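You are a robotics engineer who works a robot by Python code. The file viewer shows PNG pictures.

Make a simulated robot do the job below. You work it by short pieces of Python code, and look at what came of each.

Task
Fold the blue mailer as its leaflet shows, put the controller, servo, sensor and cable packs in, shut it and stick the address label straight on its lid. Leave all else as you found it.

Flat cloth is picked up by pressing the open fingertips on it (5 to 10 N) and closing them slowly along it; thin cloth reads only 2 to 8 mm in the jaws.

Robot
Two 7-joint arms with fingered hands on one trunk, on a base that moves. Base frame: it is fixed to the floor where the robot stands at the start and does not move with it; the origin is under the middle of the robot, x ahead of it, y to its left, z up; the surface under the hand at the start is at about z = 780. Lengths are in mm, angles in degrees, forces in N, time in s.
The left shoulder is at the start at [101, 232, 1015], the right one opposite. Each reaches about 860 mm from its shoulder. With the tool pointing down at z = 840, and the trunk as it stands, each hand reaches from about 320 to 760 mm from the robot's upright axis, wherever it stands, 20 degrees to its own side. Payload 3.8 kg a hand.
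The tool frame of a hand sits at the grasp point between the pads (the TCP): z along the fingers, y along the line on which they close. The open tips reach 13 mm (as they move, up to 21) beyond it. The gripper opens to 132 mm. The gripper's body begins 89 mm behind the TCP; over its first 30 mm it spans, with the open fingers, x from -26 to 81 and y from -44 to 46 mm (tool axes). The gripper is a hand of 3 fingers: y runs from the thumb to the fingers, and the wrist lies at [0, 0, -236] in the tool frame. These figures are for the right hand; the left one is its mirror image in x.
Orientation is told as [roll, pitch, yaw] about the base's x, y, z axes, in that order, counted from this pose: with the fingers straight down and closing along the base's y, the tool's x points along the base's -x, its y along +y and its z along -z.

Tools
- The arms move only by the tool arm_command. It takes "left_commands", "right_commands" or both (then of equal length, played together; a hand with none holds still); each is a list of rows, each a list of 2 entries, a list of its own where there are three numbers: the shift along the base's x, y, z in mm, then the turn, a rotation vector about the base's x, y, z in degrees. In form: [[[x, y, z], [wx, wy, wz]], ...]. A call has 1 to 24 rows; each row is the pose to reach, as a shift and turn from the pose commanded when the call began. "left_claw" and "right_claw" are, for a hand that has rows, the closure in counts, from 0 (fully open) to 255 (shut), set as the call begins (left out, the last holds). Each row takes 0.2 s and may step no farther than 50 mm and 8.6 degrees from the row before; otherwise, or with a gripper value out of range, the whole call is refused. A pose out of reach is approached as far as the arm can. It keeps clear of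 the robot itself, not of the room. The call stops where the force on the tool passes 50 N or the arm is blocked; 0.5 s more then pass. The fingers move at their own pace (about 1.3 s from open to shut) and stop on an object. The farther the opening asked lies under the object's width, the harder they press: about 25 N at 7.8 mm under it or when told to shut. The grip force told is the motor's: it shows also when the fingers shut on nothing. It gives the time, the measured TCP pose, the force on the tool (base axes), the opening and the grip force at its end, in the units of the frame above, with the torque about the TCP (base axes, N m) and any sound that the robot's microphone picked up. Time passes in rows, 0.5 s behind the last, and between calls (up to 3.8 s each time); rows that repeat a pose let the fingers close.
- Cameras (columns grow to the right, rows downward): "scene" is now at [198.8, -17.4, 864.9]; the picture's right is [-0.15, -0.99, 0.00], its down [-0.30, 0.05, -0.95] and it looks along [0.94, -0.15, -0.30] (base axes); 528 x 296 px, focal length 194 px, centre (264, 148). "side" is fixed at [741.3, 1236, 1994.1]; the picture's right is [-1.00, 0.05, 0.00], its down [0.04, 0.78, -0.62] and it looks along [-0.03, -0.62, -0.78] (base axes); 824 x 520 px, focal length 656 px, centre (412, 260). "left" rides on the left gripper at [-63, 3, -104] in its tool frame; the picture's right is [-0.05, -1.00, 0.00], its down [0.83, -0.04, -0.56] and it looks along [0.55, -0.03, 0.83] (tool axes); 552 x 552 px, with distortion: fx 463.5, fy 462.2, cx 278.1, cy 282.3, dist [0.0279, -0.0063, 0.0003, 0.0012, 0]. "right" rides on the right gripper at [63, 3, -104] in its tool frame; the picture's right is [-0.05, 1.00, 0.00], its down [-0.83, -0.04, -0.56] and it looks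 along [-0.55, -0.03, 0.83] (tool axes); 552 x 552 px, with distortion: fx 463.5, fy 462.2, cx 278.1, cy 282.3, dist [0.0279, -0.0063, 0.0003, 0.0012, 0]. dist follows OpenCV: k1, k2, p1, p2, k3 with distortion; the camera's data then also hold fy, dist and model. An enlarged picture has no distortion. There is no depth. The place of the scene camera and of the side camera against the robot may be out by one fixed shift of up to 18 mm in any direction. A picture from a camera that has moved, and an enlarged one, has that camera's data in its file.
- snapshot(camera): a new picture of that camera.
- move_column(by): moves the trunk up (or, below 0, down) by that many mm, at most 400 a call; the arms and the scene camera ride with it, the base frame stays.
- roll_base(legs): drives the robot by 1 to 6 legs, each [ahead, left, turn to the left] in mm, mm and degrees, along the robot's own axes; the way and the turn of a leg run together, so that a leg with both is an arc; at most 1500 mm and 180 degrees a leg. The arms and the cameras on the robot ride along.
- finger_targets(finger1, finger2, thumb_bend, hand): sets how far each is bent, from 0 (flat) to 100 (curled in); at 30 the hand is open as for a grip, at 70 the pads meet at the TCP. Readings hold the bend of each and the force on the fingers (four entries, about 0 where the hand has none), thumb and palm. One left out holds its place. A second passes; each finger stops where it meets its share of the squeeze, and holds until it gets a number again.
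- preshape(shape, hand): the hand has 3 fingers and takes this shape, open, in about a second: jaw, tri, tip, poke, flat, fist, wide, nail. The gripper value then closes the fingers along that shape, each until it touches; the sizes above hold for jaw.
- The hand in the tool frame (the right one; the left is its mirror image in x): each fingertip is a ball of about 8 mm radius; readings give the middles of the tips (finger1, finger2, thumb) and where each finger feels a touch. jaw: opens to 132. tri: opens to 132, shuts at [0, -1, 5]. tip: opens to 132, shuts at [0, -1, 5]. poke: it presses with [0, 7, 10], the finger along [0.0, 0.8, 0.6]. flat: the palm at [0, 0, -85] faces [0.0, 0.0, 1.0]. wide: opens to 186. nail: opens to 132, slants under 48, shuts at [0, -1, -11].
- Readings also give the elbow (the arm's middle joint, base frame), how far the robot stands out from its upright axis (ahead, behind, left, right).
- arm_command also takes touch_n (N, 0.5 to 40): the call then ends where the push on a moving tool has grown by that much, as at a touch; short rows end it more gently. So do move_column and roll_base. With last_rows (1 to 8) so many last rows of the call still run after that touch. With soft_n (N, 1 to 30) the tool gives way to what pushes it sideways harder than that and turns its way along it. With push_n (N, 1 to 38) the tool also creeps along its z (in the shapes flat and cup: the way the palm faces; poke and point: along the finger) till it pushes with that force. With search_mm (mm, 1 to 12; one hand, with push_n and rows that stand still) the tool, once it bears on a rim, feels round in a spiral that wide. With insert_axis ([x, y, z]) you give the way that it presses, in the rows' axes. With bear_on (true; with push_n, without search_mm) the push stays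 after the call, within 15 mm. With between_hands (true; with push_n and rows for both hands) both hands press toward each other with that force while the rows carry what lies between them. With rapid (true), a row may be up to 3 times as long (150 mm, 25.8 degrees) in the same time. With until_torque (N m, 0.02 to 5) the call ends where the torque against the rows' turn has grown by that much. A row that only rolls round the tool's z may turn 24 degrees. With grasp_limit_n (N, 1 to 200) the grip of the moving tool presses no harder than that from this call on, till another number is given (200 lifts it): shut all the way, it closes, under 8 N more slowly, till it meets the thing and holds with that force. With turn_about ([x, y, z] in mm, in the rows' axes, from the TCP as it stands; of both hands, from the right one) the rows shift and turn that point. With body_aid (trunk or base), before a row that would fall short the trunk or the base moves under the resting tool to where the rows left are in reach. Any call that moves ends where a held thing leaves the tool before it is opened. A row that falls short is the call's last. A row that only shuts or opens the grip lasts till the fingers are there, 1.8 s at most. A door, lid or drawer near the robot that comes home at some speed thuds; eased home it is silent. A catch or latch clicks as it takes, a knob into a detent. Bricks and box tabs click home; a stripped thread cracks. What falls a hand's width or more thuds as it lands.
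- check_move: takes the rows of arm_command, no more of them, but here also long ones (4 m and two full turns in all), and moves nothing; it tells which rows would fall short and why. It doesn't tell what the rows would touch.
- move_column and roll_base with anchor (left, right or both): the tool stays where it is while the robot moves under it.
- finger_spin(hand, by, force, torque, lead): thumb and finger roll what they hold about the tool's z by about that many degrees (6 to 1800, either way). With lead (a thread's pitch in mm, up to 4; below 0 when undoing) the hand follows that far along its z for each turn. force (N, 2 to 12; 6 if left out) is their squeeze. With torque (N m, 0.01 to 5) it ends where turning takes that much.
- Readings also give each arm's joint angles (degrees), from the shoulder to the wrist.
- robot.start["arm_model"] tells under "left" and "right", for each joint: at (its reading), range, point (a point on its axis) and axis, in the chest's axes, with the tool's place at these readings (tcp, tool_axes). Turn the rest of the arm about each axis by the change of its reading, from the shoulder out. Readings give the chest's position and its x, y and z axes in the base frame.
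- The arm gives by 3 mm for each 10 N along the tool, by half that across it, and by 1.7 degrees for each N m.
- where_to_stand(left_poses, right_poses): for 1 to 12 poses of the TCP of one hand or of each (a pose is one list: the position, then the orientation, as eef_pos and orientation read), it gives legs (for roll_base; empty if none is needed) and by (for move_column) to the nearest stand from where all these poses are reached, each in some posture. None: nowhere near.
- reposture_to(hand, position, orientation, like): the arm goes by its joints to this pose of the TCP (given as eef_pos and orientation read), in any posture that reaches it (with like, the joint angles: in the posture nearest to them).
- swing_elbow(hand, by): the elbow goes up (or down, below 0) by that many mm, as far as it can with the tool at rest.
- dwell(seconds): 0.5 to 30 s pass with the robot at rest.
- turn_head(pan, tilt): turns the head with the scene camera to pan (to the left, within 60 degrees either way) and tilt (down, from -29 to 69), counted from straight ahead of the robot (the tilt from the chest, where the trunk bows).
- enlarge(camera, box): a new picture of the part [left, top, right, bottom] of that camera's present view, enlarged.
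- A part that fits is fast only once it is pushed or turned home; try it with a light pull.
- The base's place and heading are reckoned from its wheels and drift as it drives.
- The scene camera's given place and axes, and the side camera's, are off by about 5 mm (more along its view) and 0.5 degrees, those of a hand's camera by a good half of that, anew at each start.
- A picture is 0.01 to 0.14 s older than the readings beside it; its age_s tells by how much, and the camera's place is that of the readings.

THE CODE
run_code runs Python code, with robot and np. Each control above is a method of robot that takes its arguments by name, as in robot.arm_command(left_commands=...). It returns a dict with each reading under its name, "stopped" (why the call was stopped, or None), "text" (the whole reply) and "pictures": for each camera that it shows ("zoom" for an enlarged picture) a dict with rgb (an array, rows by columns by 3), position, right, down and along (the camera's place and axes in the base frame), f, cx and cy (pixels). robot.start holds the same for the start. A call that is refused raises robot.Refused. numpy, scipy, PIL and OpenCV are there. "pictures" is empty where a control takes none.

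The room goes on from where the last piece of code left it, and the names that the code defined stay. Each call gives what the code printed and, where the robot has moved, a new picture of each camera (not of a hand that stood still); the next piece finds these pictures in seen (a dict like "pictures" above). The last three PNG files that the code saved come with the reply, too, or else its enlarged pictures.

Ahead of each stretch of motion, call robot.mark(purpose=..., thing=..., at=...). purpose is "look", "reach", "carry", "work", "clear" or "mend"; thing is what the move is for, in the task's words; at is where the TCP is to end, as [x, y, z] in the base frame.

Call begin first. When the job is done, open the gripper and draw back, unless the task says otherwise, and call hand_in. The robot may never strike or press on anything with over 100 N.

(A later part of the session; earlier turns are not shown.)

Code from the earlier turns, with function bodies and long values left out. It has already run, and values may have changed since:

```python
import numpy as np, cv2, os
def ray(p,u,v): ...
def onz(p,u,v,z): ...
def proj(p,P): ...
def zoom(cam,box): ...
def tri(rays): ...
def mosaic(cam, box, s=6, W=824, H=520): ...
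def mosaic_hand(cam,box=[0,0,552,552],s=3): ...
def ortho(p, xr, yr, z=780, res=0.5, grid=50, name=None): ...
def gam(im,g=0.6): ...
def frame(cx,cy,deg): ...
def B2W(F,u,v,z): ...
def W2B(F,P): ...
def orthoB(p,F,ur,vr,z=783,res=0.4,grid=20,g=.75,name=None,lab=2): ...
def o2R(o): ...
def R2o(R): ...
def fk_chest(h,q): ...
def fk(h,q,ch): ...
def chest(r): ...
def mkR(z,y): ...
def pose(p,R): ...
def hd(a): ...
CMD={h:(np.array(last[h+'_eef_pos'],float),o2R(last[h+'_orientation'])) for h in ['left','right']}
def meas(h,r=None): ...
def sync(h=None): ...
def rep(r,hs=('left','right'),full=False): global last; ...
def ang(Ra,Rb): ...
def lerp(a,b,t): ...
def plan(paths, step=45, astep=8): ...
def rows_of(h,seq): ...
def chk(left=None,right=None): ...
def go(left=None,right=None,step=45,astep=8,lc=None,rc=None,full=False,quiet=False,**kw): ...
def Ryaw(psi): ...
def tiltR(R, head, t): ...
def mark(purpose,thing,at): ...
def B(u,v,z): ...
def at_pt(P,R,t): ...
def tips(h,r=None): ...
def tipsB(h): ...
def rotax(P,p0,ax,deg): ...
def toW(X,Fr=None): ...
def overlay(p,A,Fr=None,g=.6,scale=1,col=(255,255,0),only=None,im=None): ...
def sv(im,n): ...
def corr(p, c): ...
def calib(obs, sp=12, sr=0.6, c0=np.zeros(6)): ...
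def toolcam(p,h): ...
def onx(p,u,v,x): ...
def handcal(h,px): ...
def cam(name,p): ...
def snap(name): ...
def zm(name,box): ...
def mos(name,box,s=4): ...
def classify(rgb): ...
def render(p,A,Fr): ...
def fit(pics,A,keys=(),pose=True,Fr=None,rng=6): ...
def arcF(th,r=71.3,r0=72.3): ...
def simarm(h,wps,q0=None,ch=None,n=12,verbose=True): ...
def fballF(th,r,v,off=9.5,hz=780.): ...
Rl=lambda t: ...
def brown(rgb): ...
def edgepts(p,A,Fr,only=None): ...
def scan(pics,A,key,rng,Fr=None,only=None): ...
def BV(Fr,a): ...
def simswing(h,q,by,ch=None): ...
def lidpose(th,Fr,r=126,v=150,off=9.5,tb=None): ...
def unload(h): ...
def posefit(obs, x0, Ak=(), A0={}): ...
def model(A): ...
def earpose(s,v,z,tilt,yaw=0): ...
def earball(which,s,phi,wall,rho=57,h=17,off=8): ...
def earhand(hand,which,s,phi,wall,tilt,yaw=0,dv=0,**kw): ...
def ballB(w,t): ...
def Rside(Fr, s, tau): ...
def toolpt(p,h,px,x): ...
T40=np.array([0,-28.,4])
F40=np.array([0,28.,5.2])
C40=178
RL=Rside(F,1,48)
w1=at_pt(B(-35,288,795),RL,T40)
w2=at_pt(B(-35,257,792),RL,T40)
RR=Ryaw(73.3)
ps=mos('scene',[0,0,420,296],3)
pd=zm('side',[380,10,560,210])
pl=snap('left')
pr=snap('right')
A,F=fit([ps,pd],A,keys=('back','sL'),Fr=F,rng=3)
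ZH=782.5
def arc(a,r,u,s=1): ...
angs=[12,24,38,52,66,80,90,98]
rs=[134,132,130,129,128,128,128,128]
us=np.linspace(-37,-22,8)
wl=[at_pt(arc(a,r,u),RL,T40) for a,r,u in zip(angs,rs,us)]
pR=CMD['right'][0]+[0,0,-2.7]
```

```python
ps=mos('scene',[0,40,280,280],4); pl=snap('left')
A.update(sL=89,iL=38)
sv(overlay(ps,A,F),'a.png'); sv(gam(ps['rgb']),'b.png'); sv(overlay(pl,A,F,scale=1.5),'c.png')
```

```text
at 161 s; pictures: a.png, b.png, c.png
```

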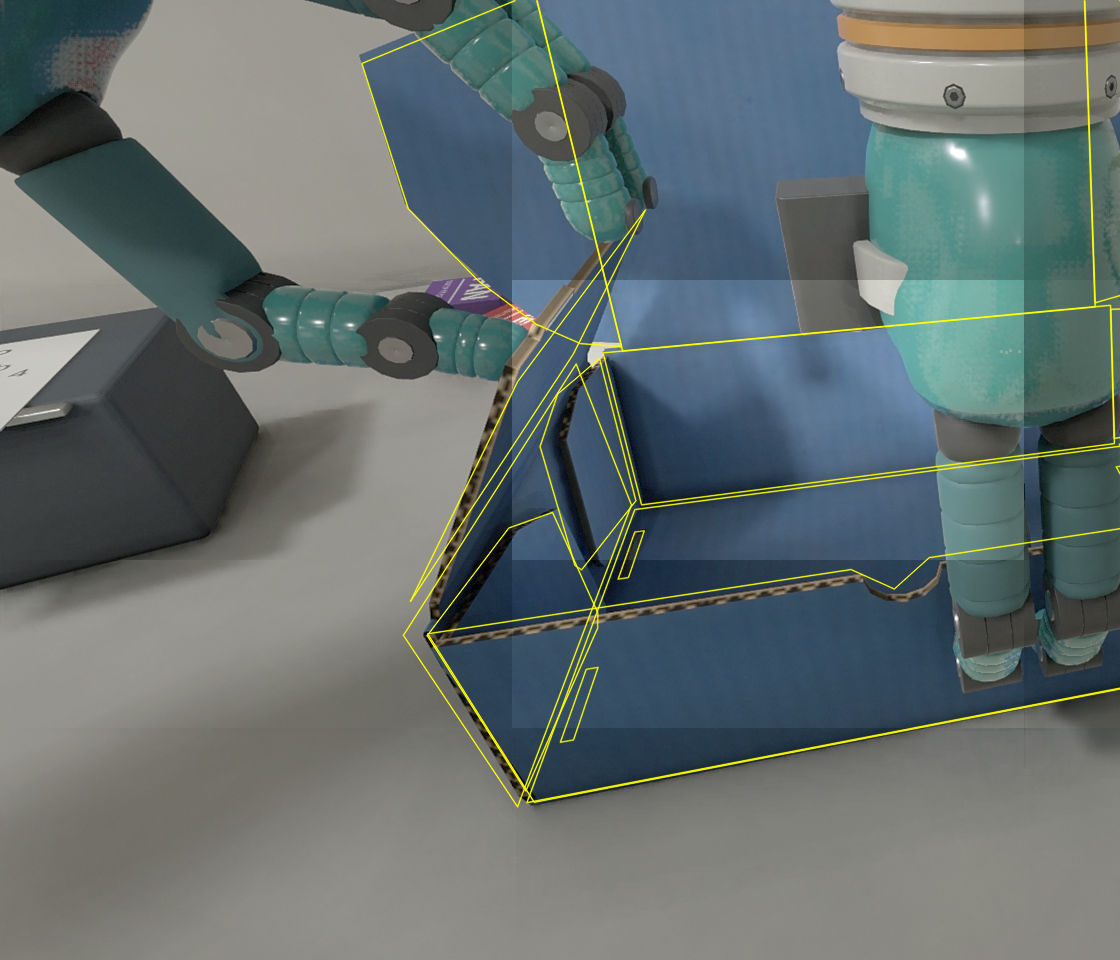

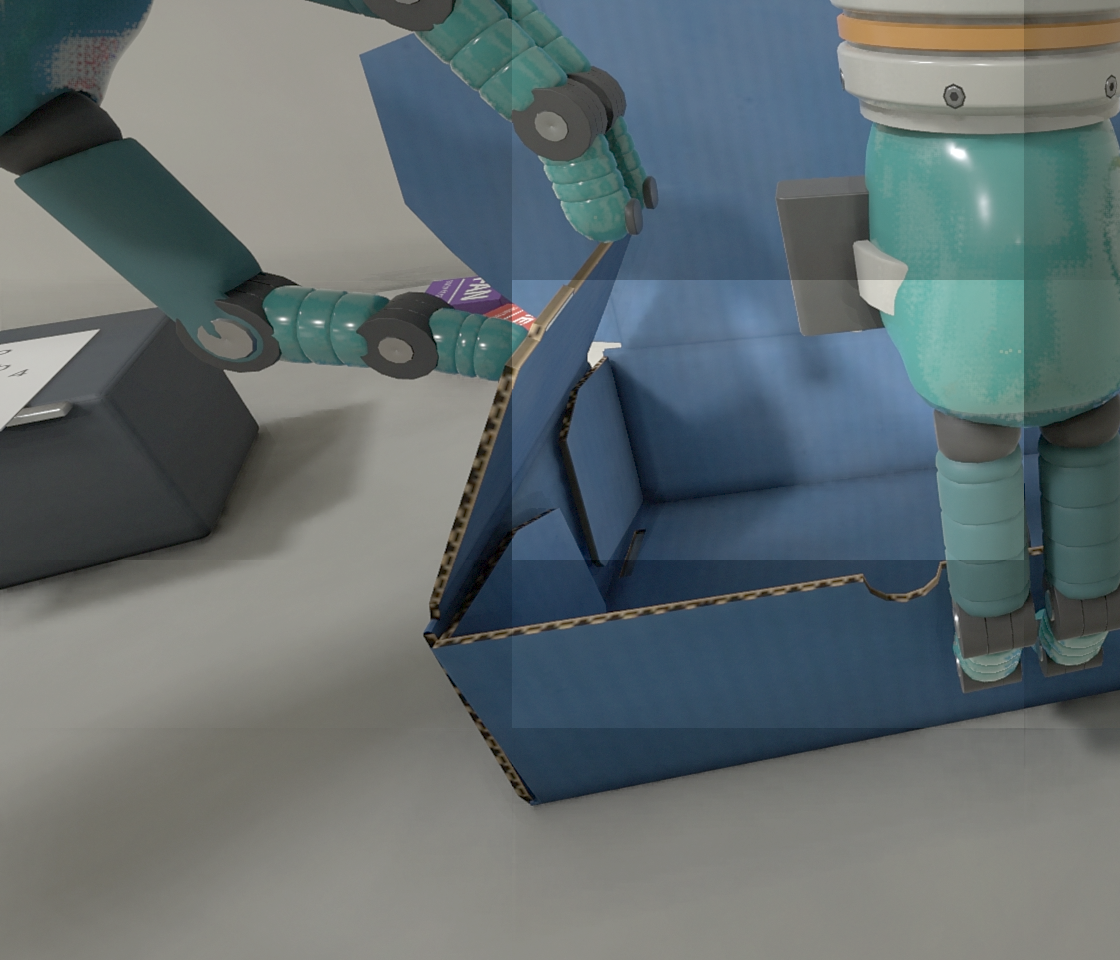

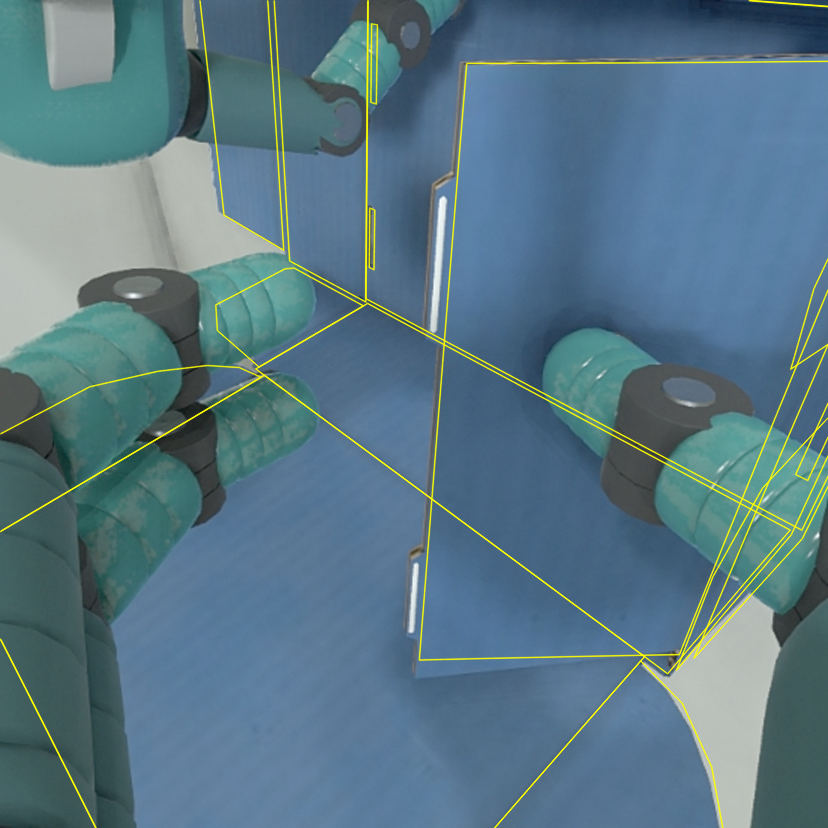

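```python
def th(u,v,z,tau=48,s=1,t=T40): return at_pt(B(u,s*v,ZH+z),Rside(F,s,tau),t)
def fg(u,v,z,tau=48,s=1,t=F40): return at_pt(B(u,s*v,ZH+z),Rside(F,s,tau),t)
wl=[th(-20,135,127),th(-16,175,119),th(-12,215,106),th(-6,255,95),fg(-2,250,122),fg(-2,262,98)]
mark('reach','mailer left side wall',wl[-1][0])
go(left=wl,step=42,quiet=True)
print(tipsB('left'))
ps=mos('scene',[0,40,280,280],4); pl=snap('left'); pd=zm('side',[380,10,560,210])
a=scan([ps,pl],dict(A,iL=0),'sL',(25,70),only=('sL','iL'))
A.update(sL=a,iL=0)
sv(overlay(ps,A,F),'a.png'); sv(overlay(pl,A,F,scale=1.5),'c.png')
```

```text
left joints allow a turn about the tool's z of: [280.0, -90.0]
L p [626.2, 103.3, 864.0] o [48.0, 0.4, 162.1] F [1.1, -0.8, 0.2] M [0.01, 0.01, 0.0] open 38.2 ff [0.0, 0.0, 0.1, 0.0, 0.1, 0.0] d [0.4 0.7 0.8]
[[-14.9 261.  880.8]
 [ 10.4 262.3 880.9]
 [ -2.6 301.7 839. ]]
sL [(np.float64(57.0), 1147, 147), (np.float64(58.0), 14, 0)]
at 163 s; pictures: scene, left, side, a.png, c.png
```

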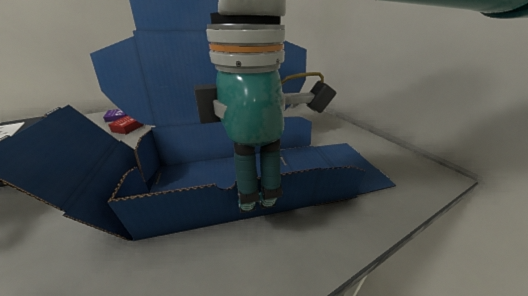

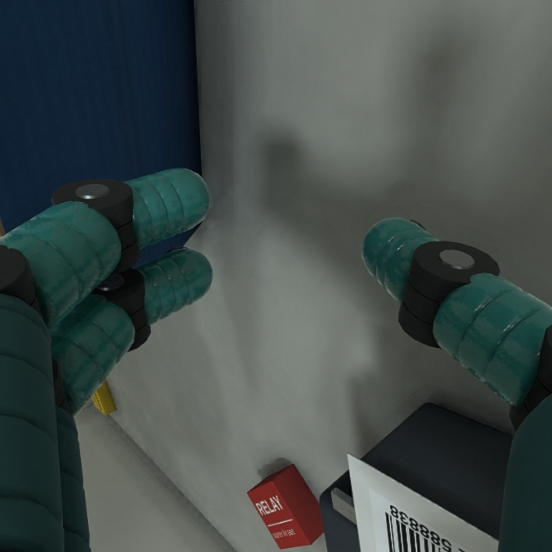

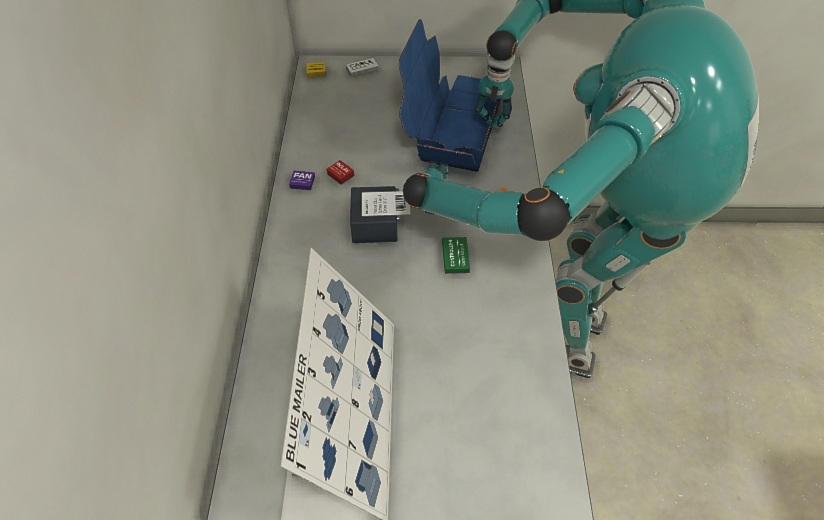

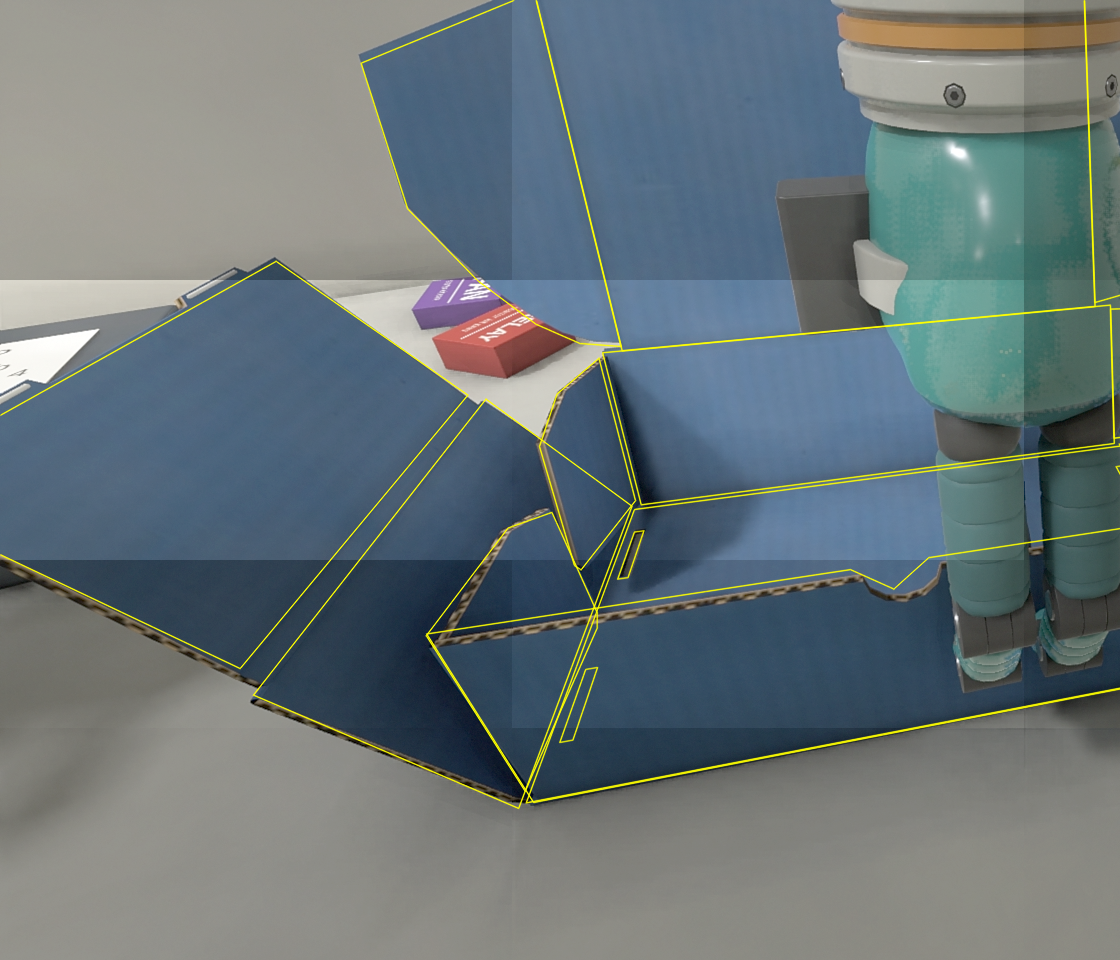

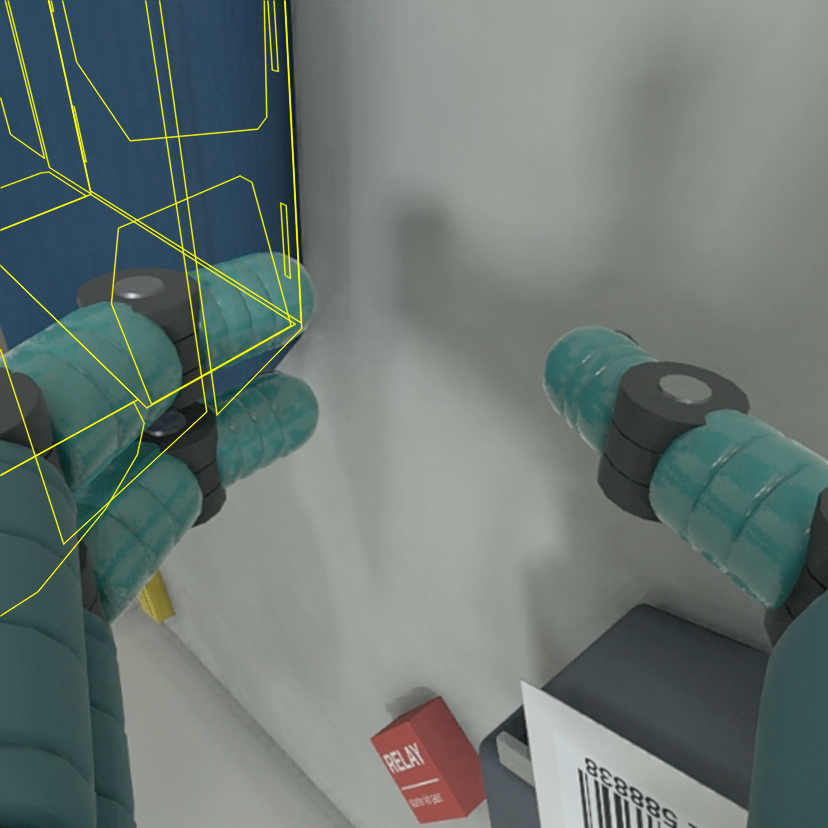

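```python
wl=[fg(-1,218,116),fg(0,182,125),fg(0,146,127),fg(0,114,120),th(0,134,65),th(0,134,62,28)]
simarm('left',wl[3:]+[th(0,133,38,0)])
mark('work','mailer left side wall',wl[-1][0])
go(left=wl,step=[45,20,20,18,13,15],astep=7)
print(tipsB('left'))
ps=mos('scene',[0,40,280,280],4); pl=snap('left')
sv(gam(ps['rgb']),'a.png'); sv(gam(pl['rgb']),'c.png')
```

```text
left err 0.0 0.0 q [ 65.  77. -62. 109. -59.  42. 122.] elbow [ 522.  394. 1120.] wrist [ 636.  128. 1043.]
left err 0.0 0.0 q [ 66.  73. -65. 108. -63.  40. 124.] elbow [ 529.  381. 1109.] wrist [ 631.  111. 1029.]
left err 0.0 0.0 q [ 82.  68. -76. 110. -84.  51. 152.] elbow [ 558.  328. 1142.] wrist [ 608.   43. 1070.]
left err 0.0 0.0 q [ 94.  50. -87. 102. -95.  73. 169.] elbow [ 579.  217. 1148.] wrist [ 572.  -69. 1061.]
left joints allow a turn about the tool's z of: [320.0, -20.0]
L p [573.8, -63.8, 865.6] o [28.0, 0.6, 161.8] F [-0.5, 0.9, 5.2] M [-0.14, 0.13, -0.04] open 39.8 ff [4.3, 0.1, 0.0, 0.0, 0.0, 0.0] d [-0.3 -0.8  4.4]
R p [454.3, -175.0, 830.0] o [0.0, 0.2, 73.0] F [0.4, 0.1, 9.2] M [0.05, 0.04, -0.02] open 0.3 ff [13.2, 11.4, 0.0, 0.0, 25.2, 0.0] d [-3.   1.3  3.7]
[[-1.280e+01  8.190e+01  8.746e+02]
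 [ 1.160e+01  8.230e+01  8.738e+02]
 [-7.000e-01  1.342e+02  8.477e+02]]
at 166 s; pictures: scene, left, side, a.png, c.png
```

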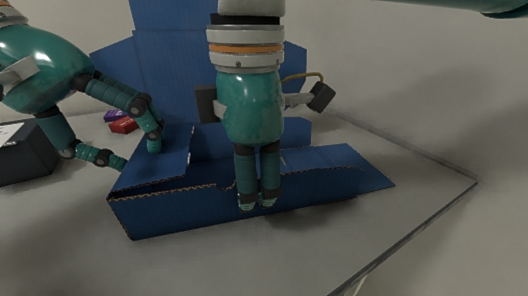

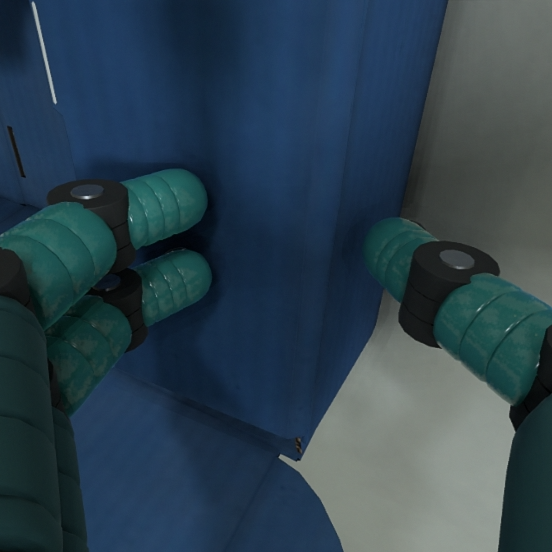

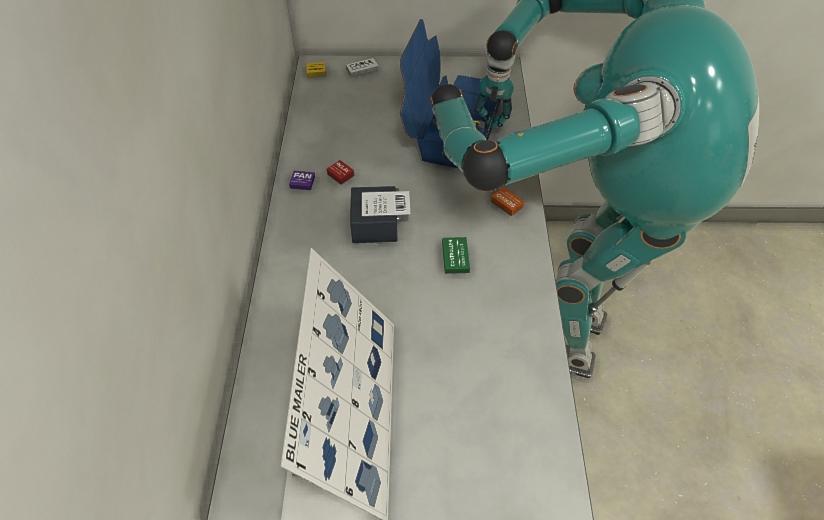

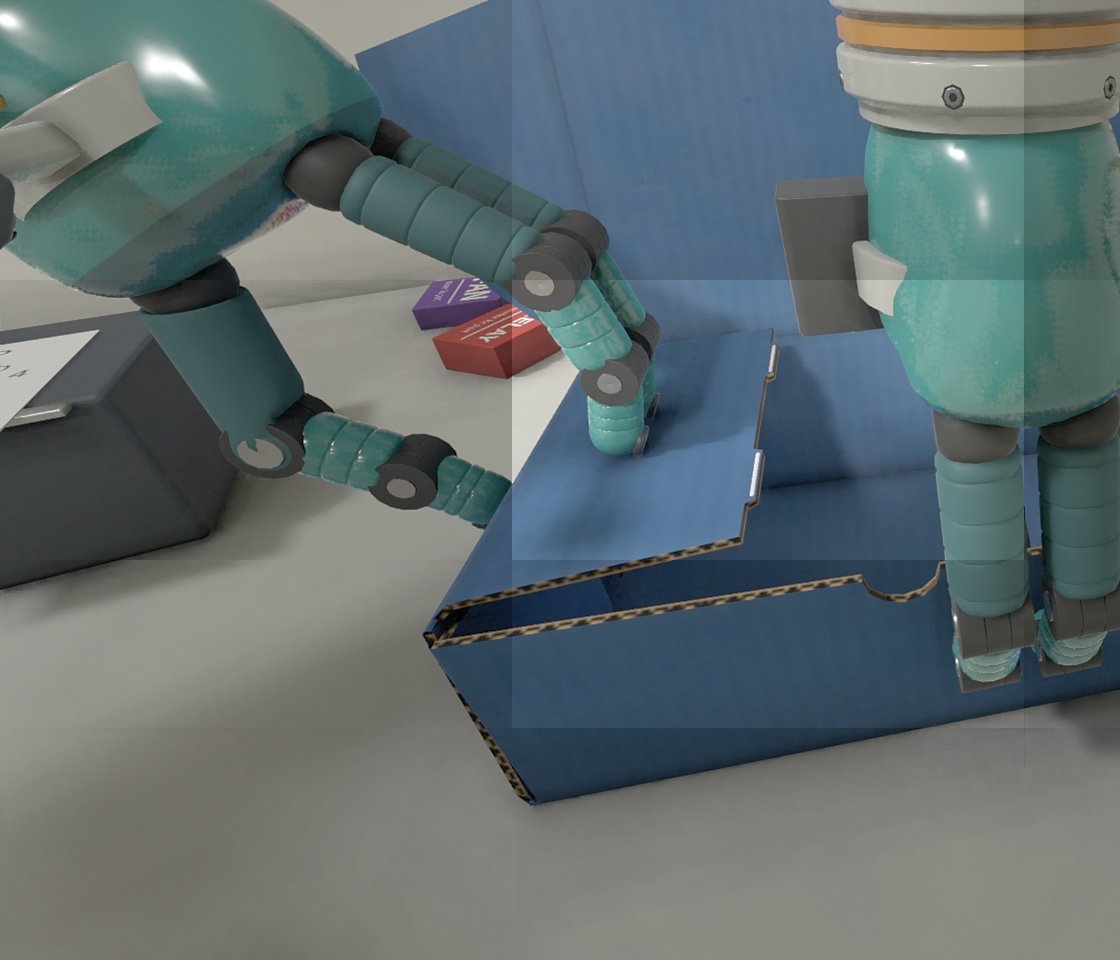

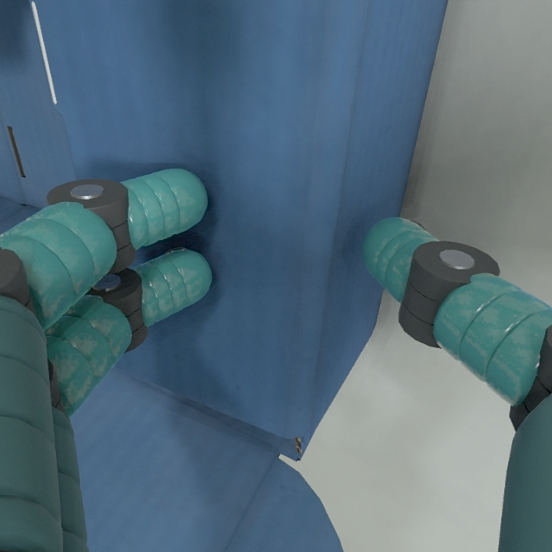

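```python
wl=[th(0,134,56,17),th(0,133.5,46,8),th(0,133,36,4)]
mark('work','mailer left side wall',wl[-1][0])
go(left=wl,step=9,astep=6)
print(tipsB('left'))
ps=mos('scene',[40,60,280,280],4); pl=snap('left'); pr=snap('right')
sv(gam(ps['rgb']),'a.png'); sv(gam(pl['rgb']),'c.png')
```

```text
left joints allow a turn about the tool's z of: [340.0, 0.0]
L p [572.3, -74.3, 848.3] o [6.9, 1.2, 162.0] F [-1.2, 0.4, 46.0] M [-1.1, 0.68, -0.01] open 44.7 ff [27.4, 15.1, 0.0, 0.0, 4.3, 0.0] d [0. 0. 0.]
R p [453.3, -173.3, 829.7] o [-0.1, 0.2, 73.0] F [0.5, 0.5, 9.4] M [-0.01, -0.02, -0.03] open 0.3 ff [12.2, 11.5, 0.1, 0.0, 25.3, 0.0] d [-4.   3.   3.4]
[[-10.1  71.9 850.1]
 [ 13.7  69.5 849.9]
 [  2.2 128.3 840.2]]
at 168 s; pictures: scene, left, side, a.png, c.png
```

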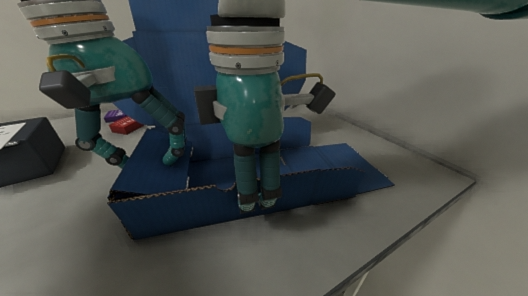

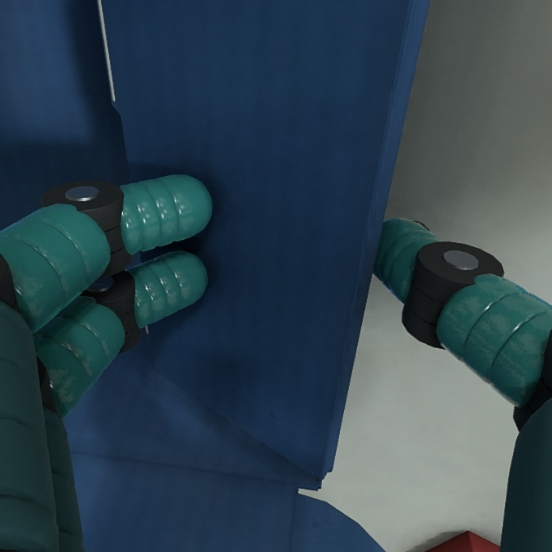

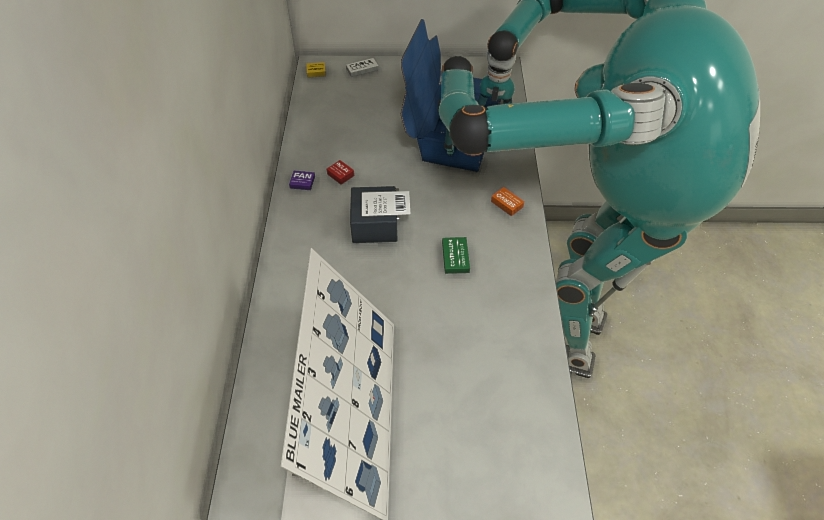

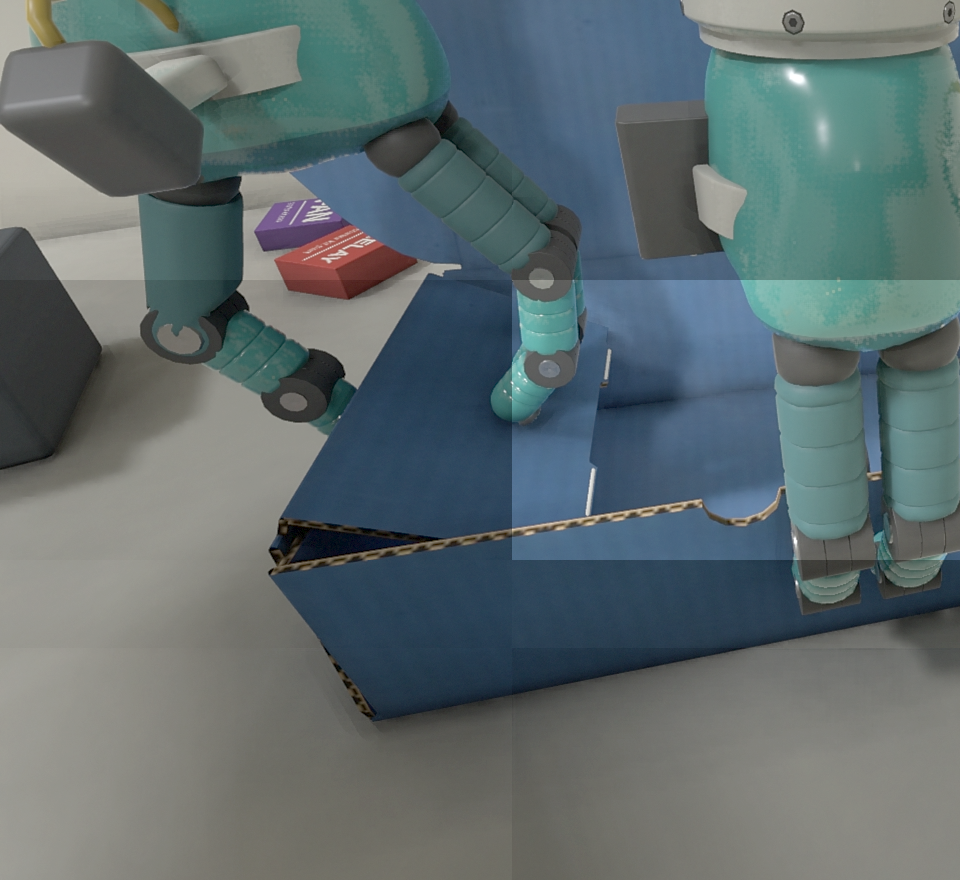

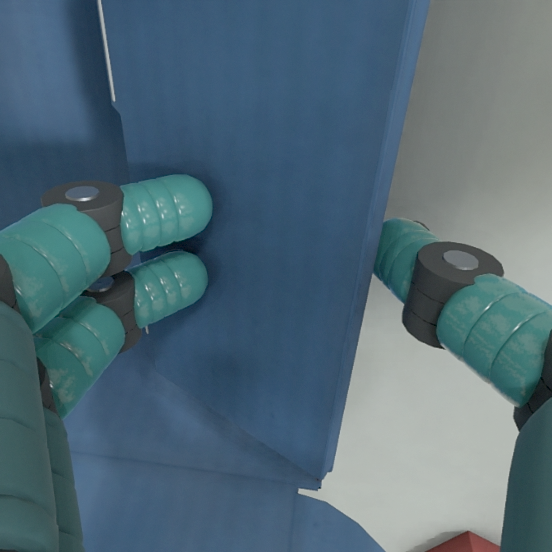

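```python
z1=zm('scene',[85,170,165,215]); z2=zm('left',[230,400,380,552]); z3=zm('side',[395,95,505,180])
sv(gam(z1['rgb'],.5),'a.png'); sv(gam(z2['rgb'],.5),'b.png'); sv(gam(z3['rgb'],.5),'c.png'); print(z1['rgb'].shape,z2['rgb'].shape)
```

```text
(296, 528, 3) (552, 552, 3)
at 168 s; pictures: a.png, b.png, c.png
```

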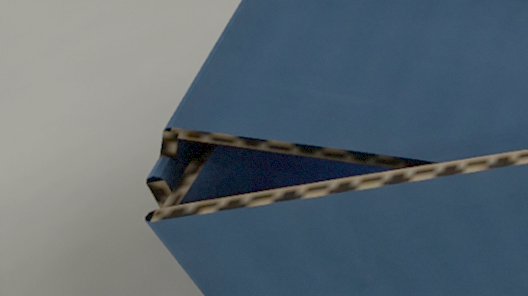

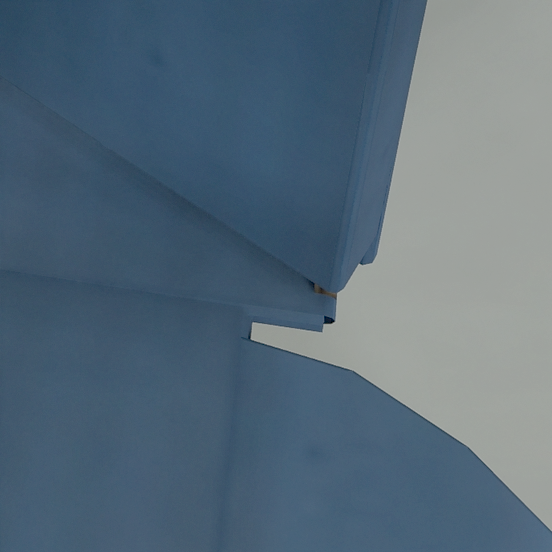

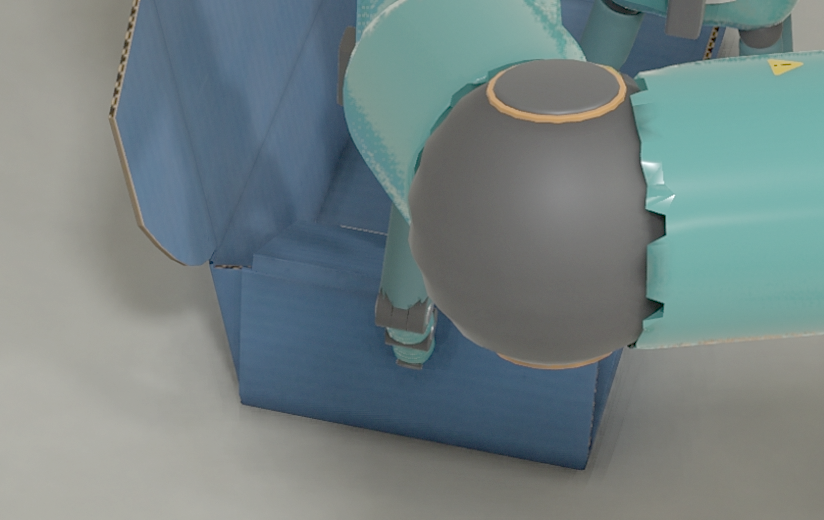

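```python
CMD['left']=th(0,133,36,4)
wl=[th(-2,134,52,12),th(-4,134,62,22)]
mark('mend','mailer left side wall',wl[-1][0])
go(left=wl,step=14,astep=7,full=True)
print(tipsB('left'))
ps=mos('scene',[40,20,440,280],3); pl=snap('left'); pd=zm('side',[380,10,560,210])
A.update(sL=91,iL=98,front=87)
A,F1=fit([ps,pd],A,keys=('back',),Fr=F,rng=3)
sv(overlay(ps,A,F1),'a.png'); sv(overlay(pl,A,F1,scale=1.5),'c.png'); sv(gam(zm('scene',[85,150,205,218])['rgb'],.45),'b.png')
```

```text
left joints allow a turn about the tool's z of: [330.0, -10.0]
L p [568.2, -63.2, 861.2] o [22.1, 0.7, 162.3] F [0.4, -0.3, 1.6] M [-0.04, -0.01, 0.0] open 33.6 ff [0.4, 0.8, 0.0, 0.0, 0.2, 0.0] d [-1.6  0.1  2.5]
   tips [[-11.9, 25.2, 4.4], [12.2, 25.1, 5.0], [-0.4, -24.9, 4.5]] bend [60.0, 59.0, 60.0] q [85.5, 65.9, -77.6, 112.1, -88.9, 56.3, 159.3] elbow [563.0, 312.7, 1144.6]
R p [455.2, -174.6, 830.1] o [-0.1, 0.2, 73.2] F [-0.9, 1.1, 7.7] M [0.03, 0.02, -0.03] open 0.3 ff [12.2, 11.8, 0.1, 0.0, 23.7, 0.0] d [-2.1  1.7  3.8]
   tips [[11.7, 7.0, 4.4], [-12.3, 6.3, 5.2], [1.0, -6.9, 3.0]] bend [71.0, 71.0, 71.0] q [79.6, 36.5, -66.3, 108.9, 71.9, -94.2, -101.8] elbow [286.2, -421.8, 1055.3]
[[-17.4  84.  866.5]
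 [  6.7  84.  866.2]
 [ -5.9 130.5 847.7]]
F [ 537.6 -169.4] -17.5 {'back': np.float64(77.9)}
at 170 s; pictures: scene, left, side, a.png, c.png, b.png
```

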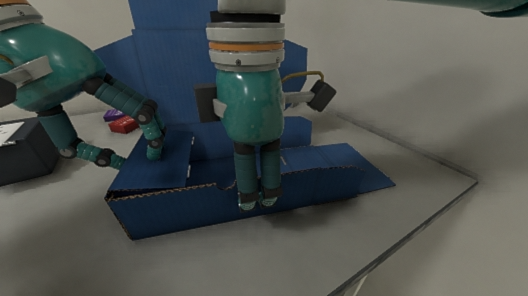

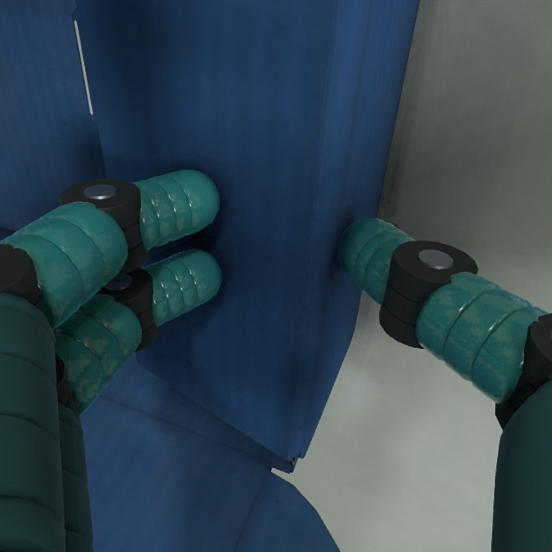

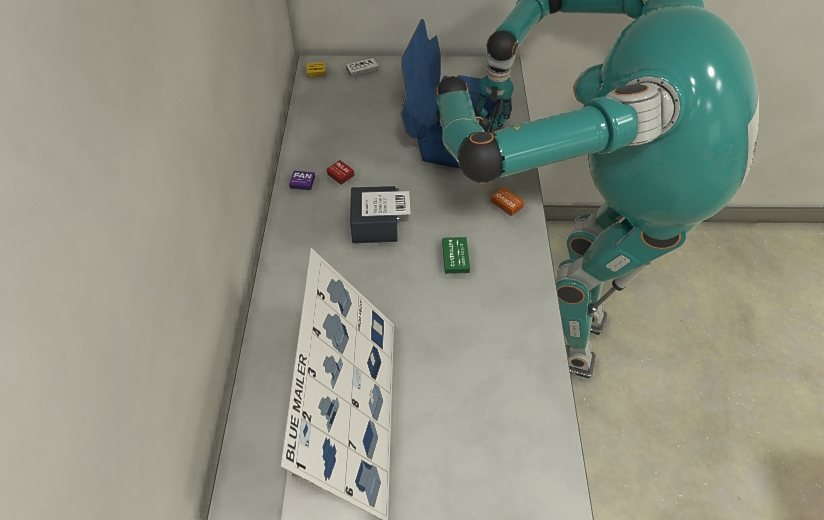

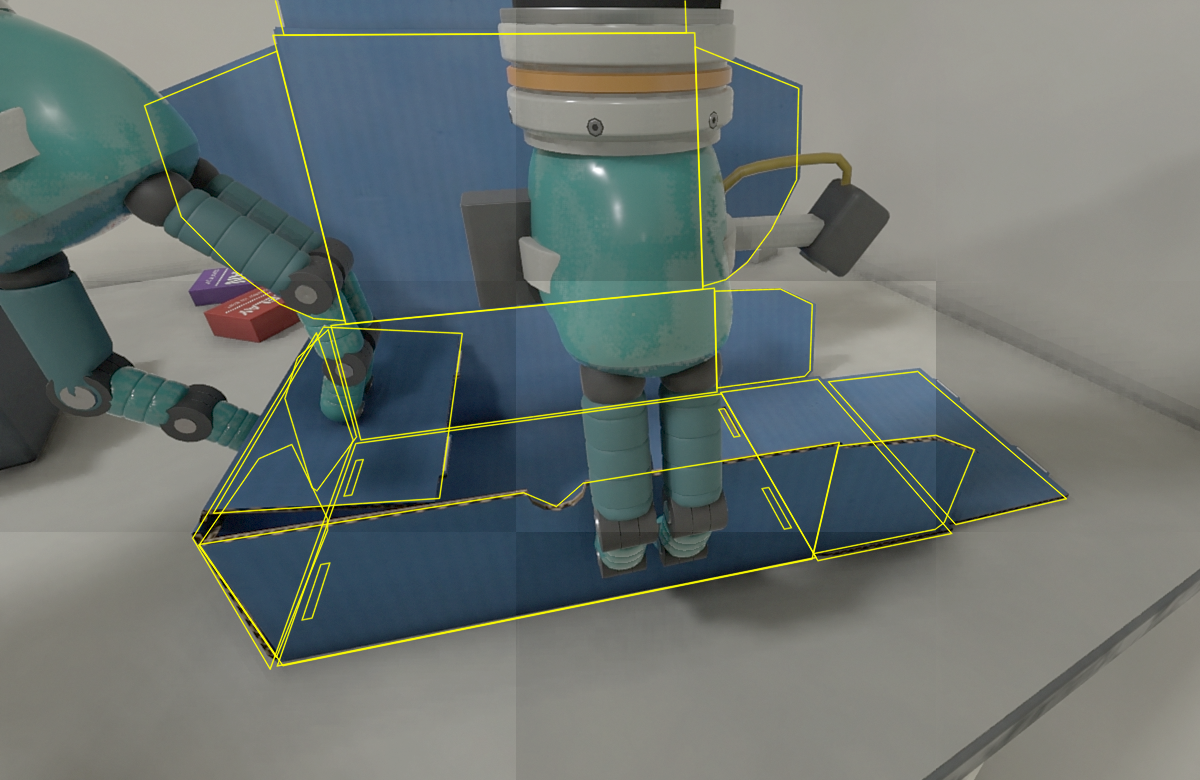

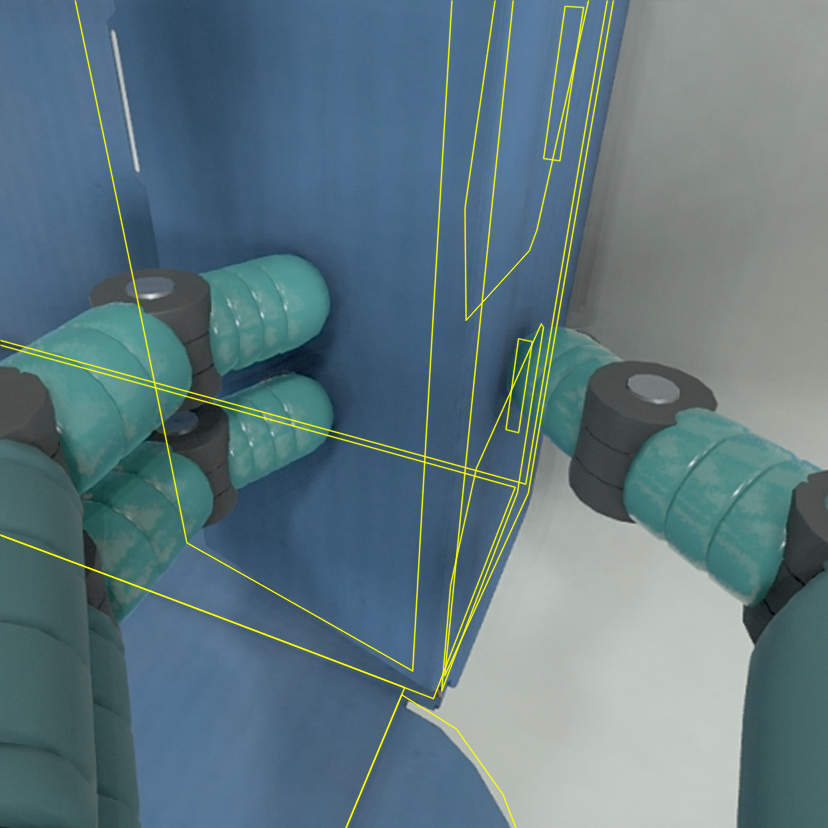

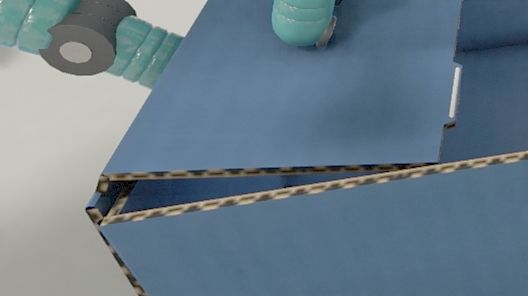

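```python
F=F1
unload('right')
RR=Ryaw(73)
def rw(u,v,z,t=0): return (B(u,v,z),tiltR(RR,F['deg']+180,t))
wr=[rw(-78,-32,880),rw(-20,-110,980,8),rw(95,-163,1008,12),rw(114,-163,1003,12),rw(112,-163,958,12),rw(55,-163,962,12)]
simarm('right',wr); chk(right=wr)
print(model(A)['wR'].round(0), A)
```

```text
right err 0.0 0.0 q [  83.   38.  -62.  112.   78.  -98. -100.] elbow [ 293. -427. 1080.] wrist [ 454. -177. 1116.]
right err 0.0 0.0 q [  89.   52.  -53.  111.   83. -101. -111.] elbow [ 258. -473. 1142.] wrist [ 454. -259. 1214.]
right err 0.0 0.0 q [  94.   50.  -54.   86.   79.  -97. -134.] elbow [ 271. -462. 1162.] wrist [ 532. -339. 1239.]
right err 0.0 0.0 q [  95.   48.  -55.   81.   78.  -96. -137.] elbow [ 281. -453. 1161.] wrist [ 550. -345. 1234.]
right err 0.0 0.0 q [  90.   47.  -56.   83.   75.  -92. -136.] elbow [ 276. -457. 1138.] wrist [ 548. -344. 1189.]
right err 0.0 0.0 q [  87.   54.  -54.   99.   77.  -94. -127.] elbow [ 245. -482. 1136.] wrist [ 494. -327. 1193.]
chk: every row is in reach
[[  93. -109.  856.]
 [  94. -125.  859.]
 [  96. -140.  869.]
 [ 100. -157.  889.]
 [ 107. -174.  918.]
 [ 118. -174.  970.]
 [ 123. -109.  992.]] {'front': 87, 'back': np.float64(77.875), 'feL': np.float64(94.0), 'beL': np.float64(88.0), 'sL': 91, 'sR': 0, 'iL': 98}
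at 170 s; pictures: scene, side
```

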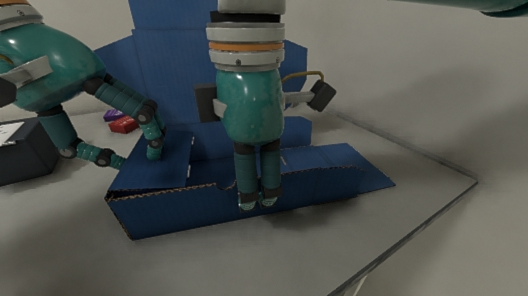

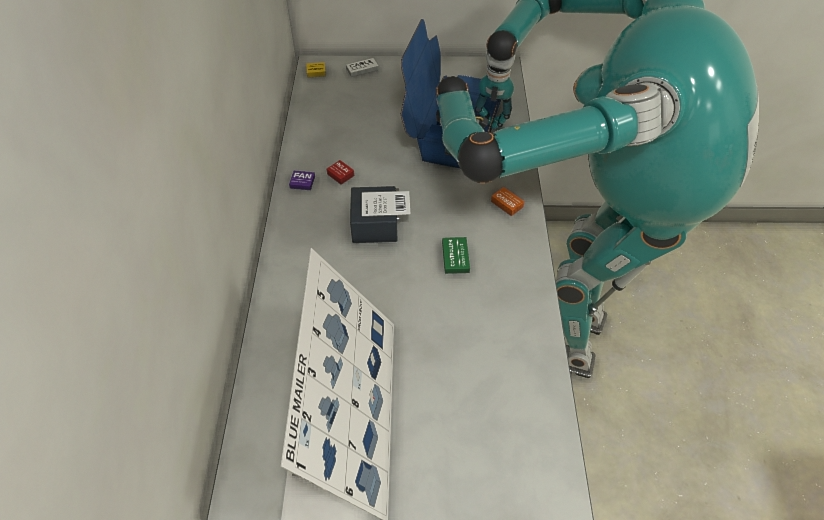

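```python
print(model(A)['tuck'].round(0))
for t in (20,35,50):
    wr=[rw(-78,-32,880),rw(20,-35,1040,t*.6),rw(110,-35,1100,t),rw(130,-35,1095,t),rw(125,-35,1058,t),rw(45,-35,1064,t)]
    print(t); simarm('right',wr)
```

```text
[[ 124.  104.  999.]
 [ 134.  104. 1045.]
 [ 137.   97. 1060.]
 [ 138.   82. 1066.]
 [ 138.  -82. 1066.]
 [ 137.  -97. 1060.]
 [ 134. -104. 1045.]
 [ 124. -104.  999.]]
20
right err 0.0 0.0 q [  83.   38.  -62.  112.   78.  -98. -100.] elbow [ 293. -427. 1080.] wrist [ 454. -177. 1116.]
right err 0.0 0.0 q [ 101.   39.  -54.   98.   82. -104. -110.] elbow [ 318. -413. 1177.] wrist [ 499. -194. 1271.]
right err 0.0 0.0 q [ 109.   35.  -55.   79.   76. -100. -124.] elbow [ 334. -383. 1215.] wrist [ 555. -212. 1322.]
right err 0.0 0.0 q [ 109.   34.  -56.   73.   75.  -98. -128.] elbow [ 340. -373. 1215.] wrist [ 574. -218. 1317.]
right err 0.0 0.0 q [ 105.   34.  -57.   78.   73.  -96. -125.] elbow [ 337. -383. 1193.] wrist [ 569. -216. 1280.]
right err 0.0 0.0 q [ 103.   40.  -54.   99.   76. -102. -111.] elbow [ 316. -414. 1190.] wrist [ 493. -192. 1286.]
35
right err 0.0 0.0 q [  83.   38.  -62.  112.   78.  -98. -100.] elbow [ 293. -427. 1080.] wrist [ 454. -177. 1116.]
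right err 0.0 0.0 q [  99.   42.  -55.  107.   75. -102. -105.] elbow [ 309. -424. 1175.] wrist [ 465. -184. 1261.]
right err 0.0 0.0 q [ 105.   40.  -56.   96.   64.  -95. -114.] elbow [ 317. -411. 1202.] wrist [ 503. -195. 1294.]
right err 0.0 0.0 q [ 105.   39.  -57.   91.   63.  -92. -117.] elbow [ 322. -405. 1199.] wrist [ 522. -201. 1289.]
right err 0.0 0.0 q [ 101.   39.  -59.   95.   60.  -91. -114.] elbow [ 319. -412. 1179.] wrist [ 517. -200. 1252.]
right err 0.0 0.0 q [ 100.   44.  -56.  113.   63.  -99. -103.] elbow [ 303. -430. 1181.] wrist [ 441. -176. 1258.]
50
right err 0.0 0.0 q [  83.   38.  -62.  112.   78.  -98. -100.] elbow [ 293. -427. 1080.] wrist [ 454. -177. 1116.]
right err 0.0 0.0 q [  98.   43.  -56.  115.   66. -100. -100.] elbow [ 302. -432. 1171.] wrist [ 433. -173. 1245.]
right err 0.0 0.0 q [ 101.   44.  -59.  109.   48.  -91. -105.] elbow [ 304. -429. 1187.] wrist [ 459. -182. 1252.]
right err 0.0 0.0 q [ 101.   43.  -60.  105.   47.  -88. -107.] elbow [ 308. -425. 1184.] wrist [ 478. -188. 1247.]
right err 0.0 0.0 q [  98.   42.  -62.  107.   43.  -87. -105.] elbow [ 305. -429. 1163.] wrist [ 474. -186. 1210.]
right err 0.0 0.0 q [ 97.  45. -61. 124.  45. -98. -95.] elbow [ 296. -439. 1168.] wrist [ 397. -162. 1216.]
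at 170 s; pictures: none, as the robot has not moved
```

```python
def rt(u,v,z,t=12): return at_pt(B(u,v,z),tiltR(RR,F['deg']+180,t),T40)
p0=CMD['right'][0]
mark('clear','mailer front wall',p0+[0,0,60])
wr=[(p0+[0,0,5],None),(p0+[0,0,22],None),(p0+[0,0,62],None),rt(50,-35,1030,8),rt(108,-35,1088),rt(153,-35,1087),rt(153,-35,1050)]
mark('reach','mailer tuck flap',wr[-1][0])
go(right=wr,rc=C40,step=[5,17,40,48,48,45,37],quiet=True)
wr=[rt(110,-35,1053),rt(70,-35,1056)]
mark('work','mailer back wall',wr[-1][0])
go(right=wr,step=22)
ps=mos('scene',[40,20,440,280],3); pl=snap('left'); pd=zm('side',[380,10,560,210])
A.update(back=87,lid=7,tuck=2)
A,F1=fit([ps,pd],A,keys=('back','lid','tuck'),Fr=F,rng=3)
sv(overlay(ps,A,F1),'a.png'); sv(overlay(pd,A,F1,scale=1.3),'c.png'); sv(gam(zm('scene',[85,150,205,218])['rgb'],.45),'b.png')
```

```text
STOPPED: stopped in row 4 (left hand): the held thing left the tool; the commanded pose is now the measured one
right joints allow a turn about the tool's z of: [280.0, -70.0] | stopped in row 4 (left hand): the held thing left the tool; the commanded pose is now the measured one
R p [456.8, -174.9, 851.1] o [0.0, 0.3, 73.2] F [-0.1, -0.4, -0.1] M [0.0, 0.04, -0.01] open 36.1 ff [0.1, 0.1, 0.0, 0.1, 0.0, 0.0] d [0. 0. 0.]
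right joints allow a turn about the tool's z of: [290.0, -50.0]
L p [567.6, -61.6, 860.2] o [22.1, 0.6, 162.3] F [0.3, -0.1, 0.8] M [-0.04, 0.07, -0.02] open 38.9 ff [1.1, 0.0, 0.0, 0.0, 0.0, 0.0] d [-2.2  1.7  1.5]
R p [566.1, -215.1, 1056.3] o [-12.3, 0.0, 73.1] F [-0.8, 0.0, 0.6] M [-0.02, -0.01, 0.03] open 38.5 ff [0.0, 0.1, 0.1, 0.1, 0.0, 0.0] d [-0.7  0.5  2.2]
F [ 543.6 -170.2] -17.75 {'back': np.float64(81.0), 'lid': np.float64(-1.6), 'tuck': np.float64(-3.6)}
at 174 s; pictures: scene, right, left, side, a.png, c.png, b.png
```

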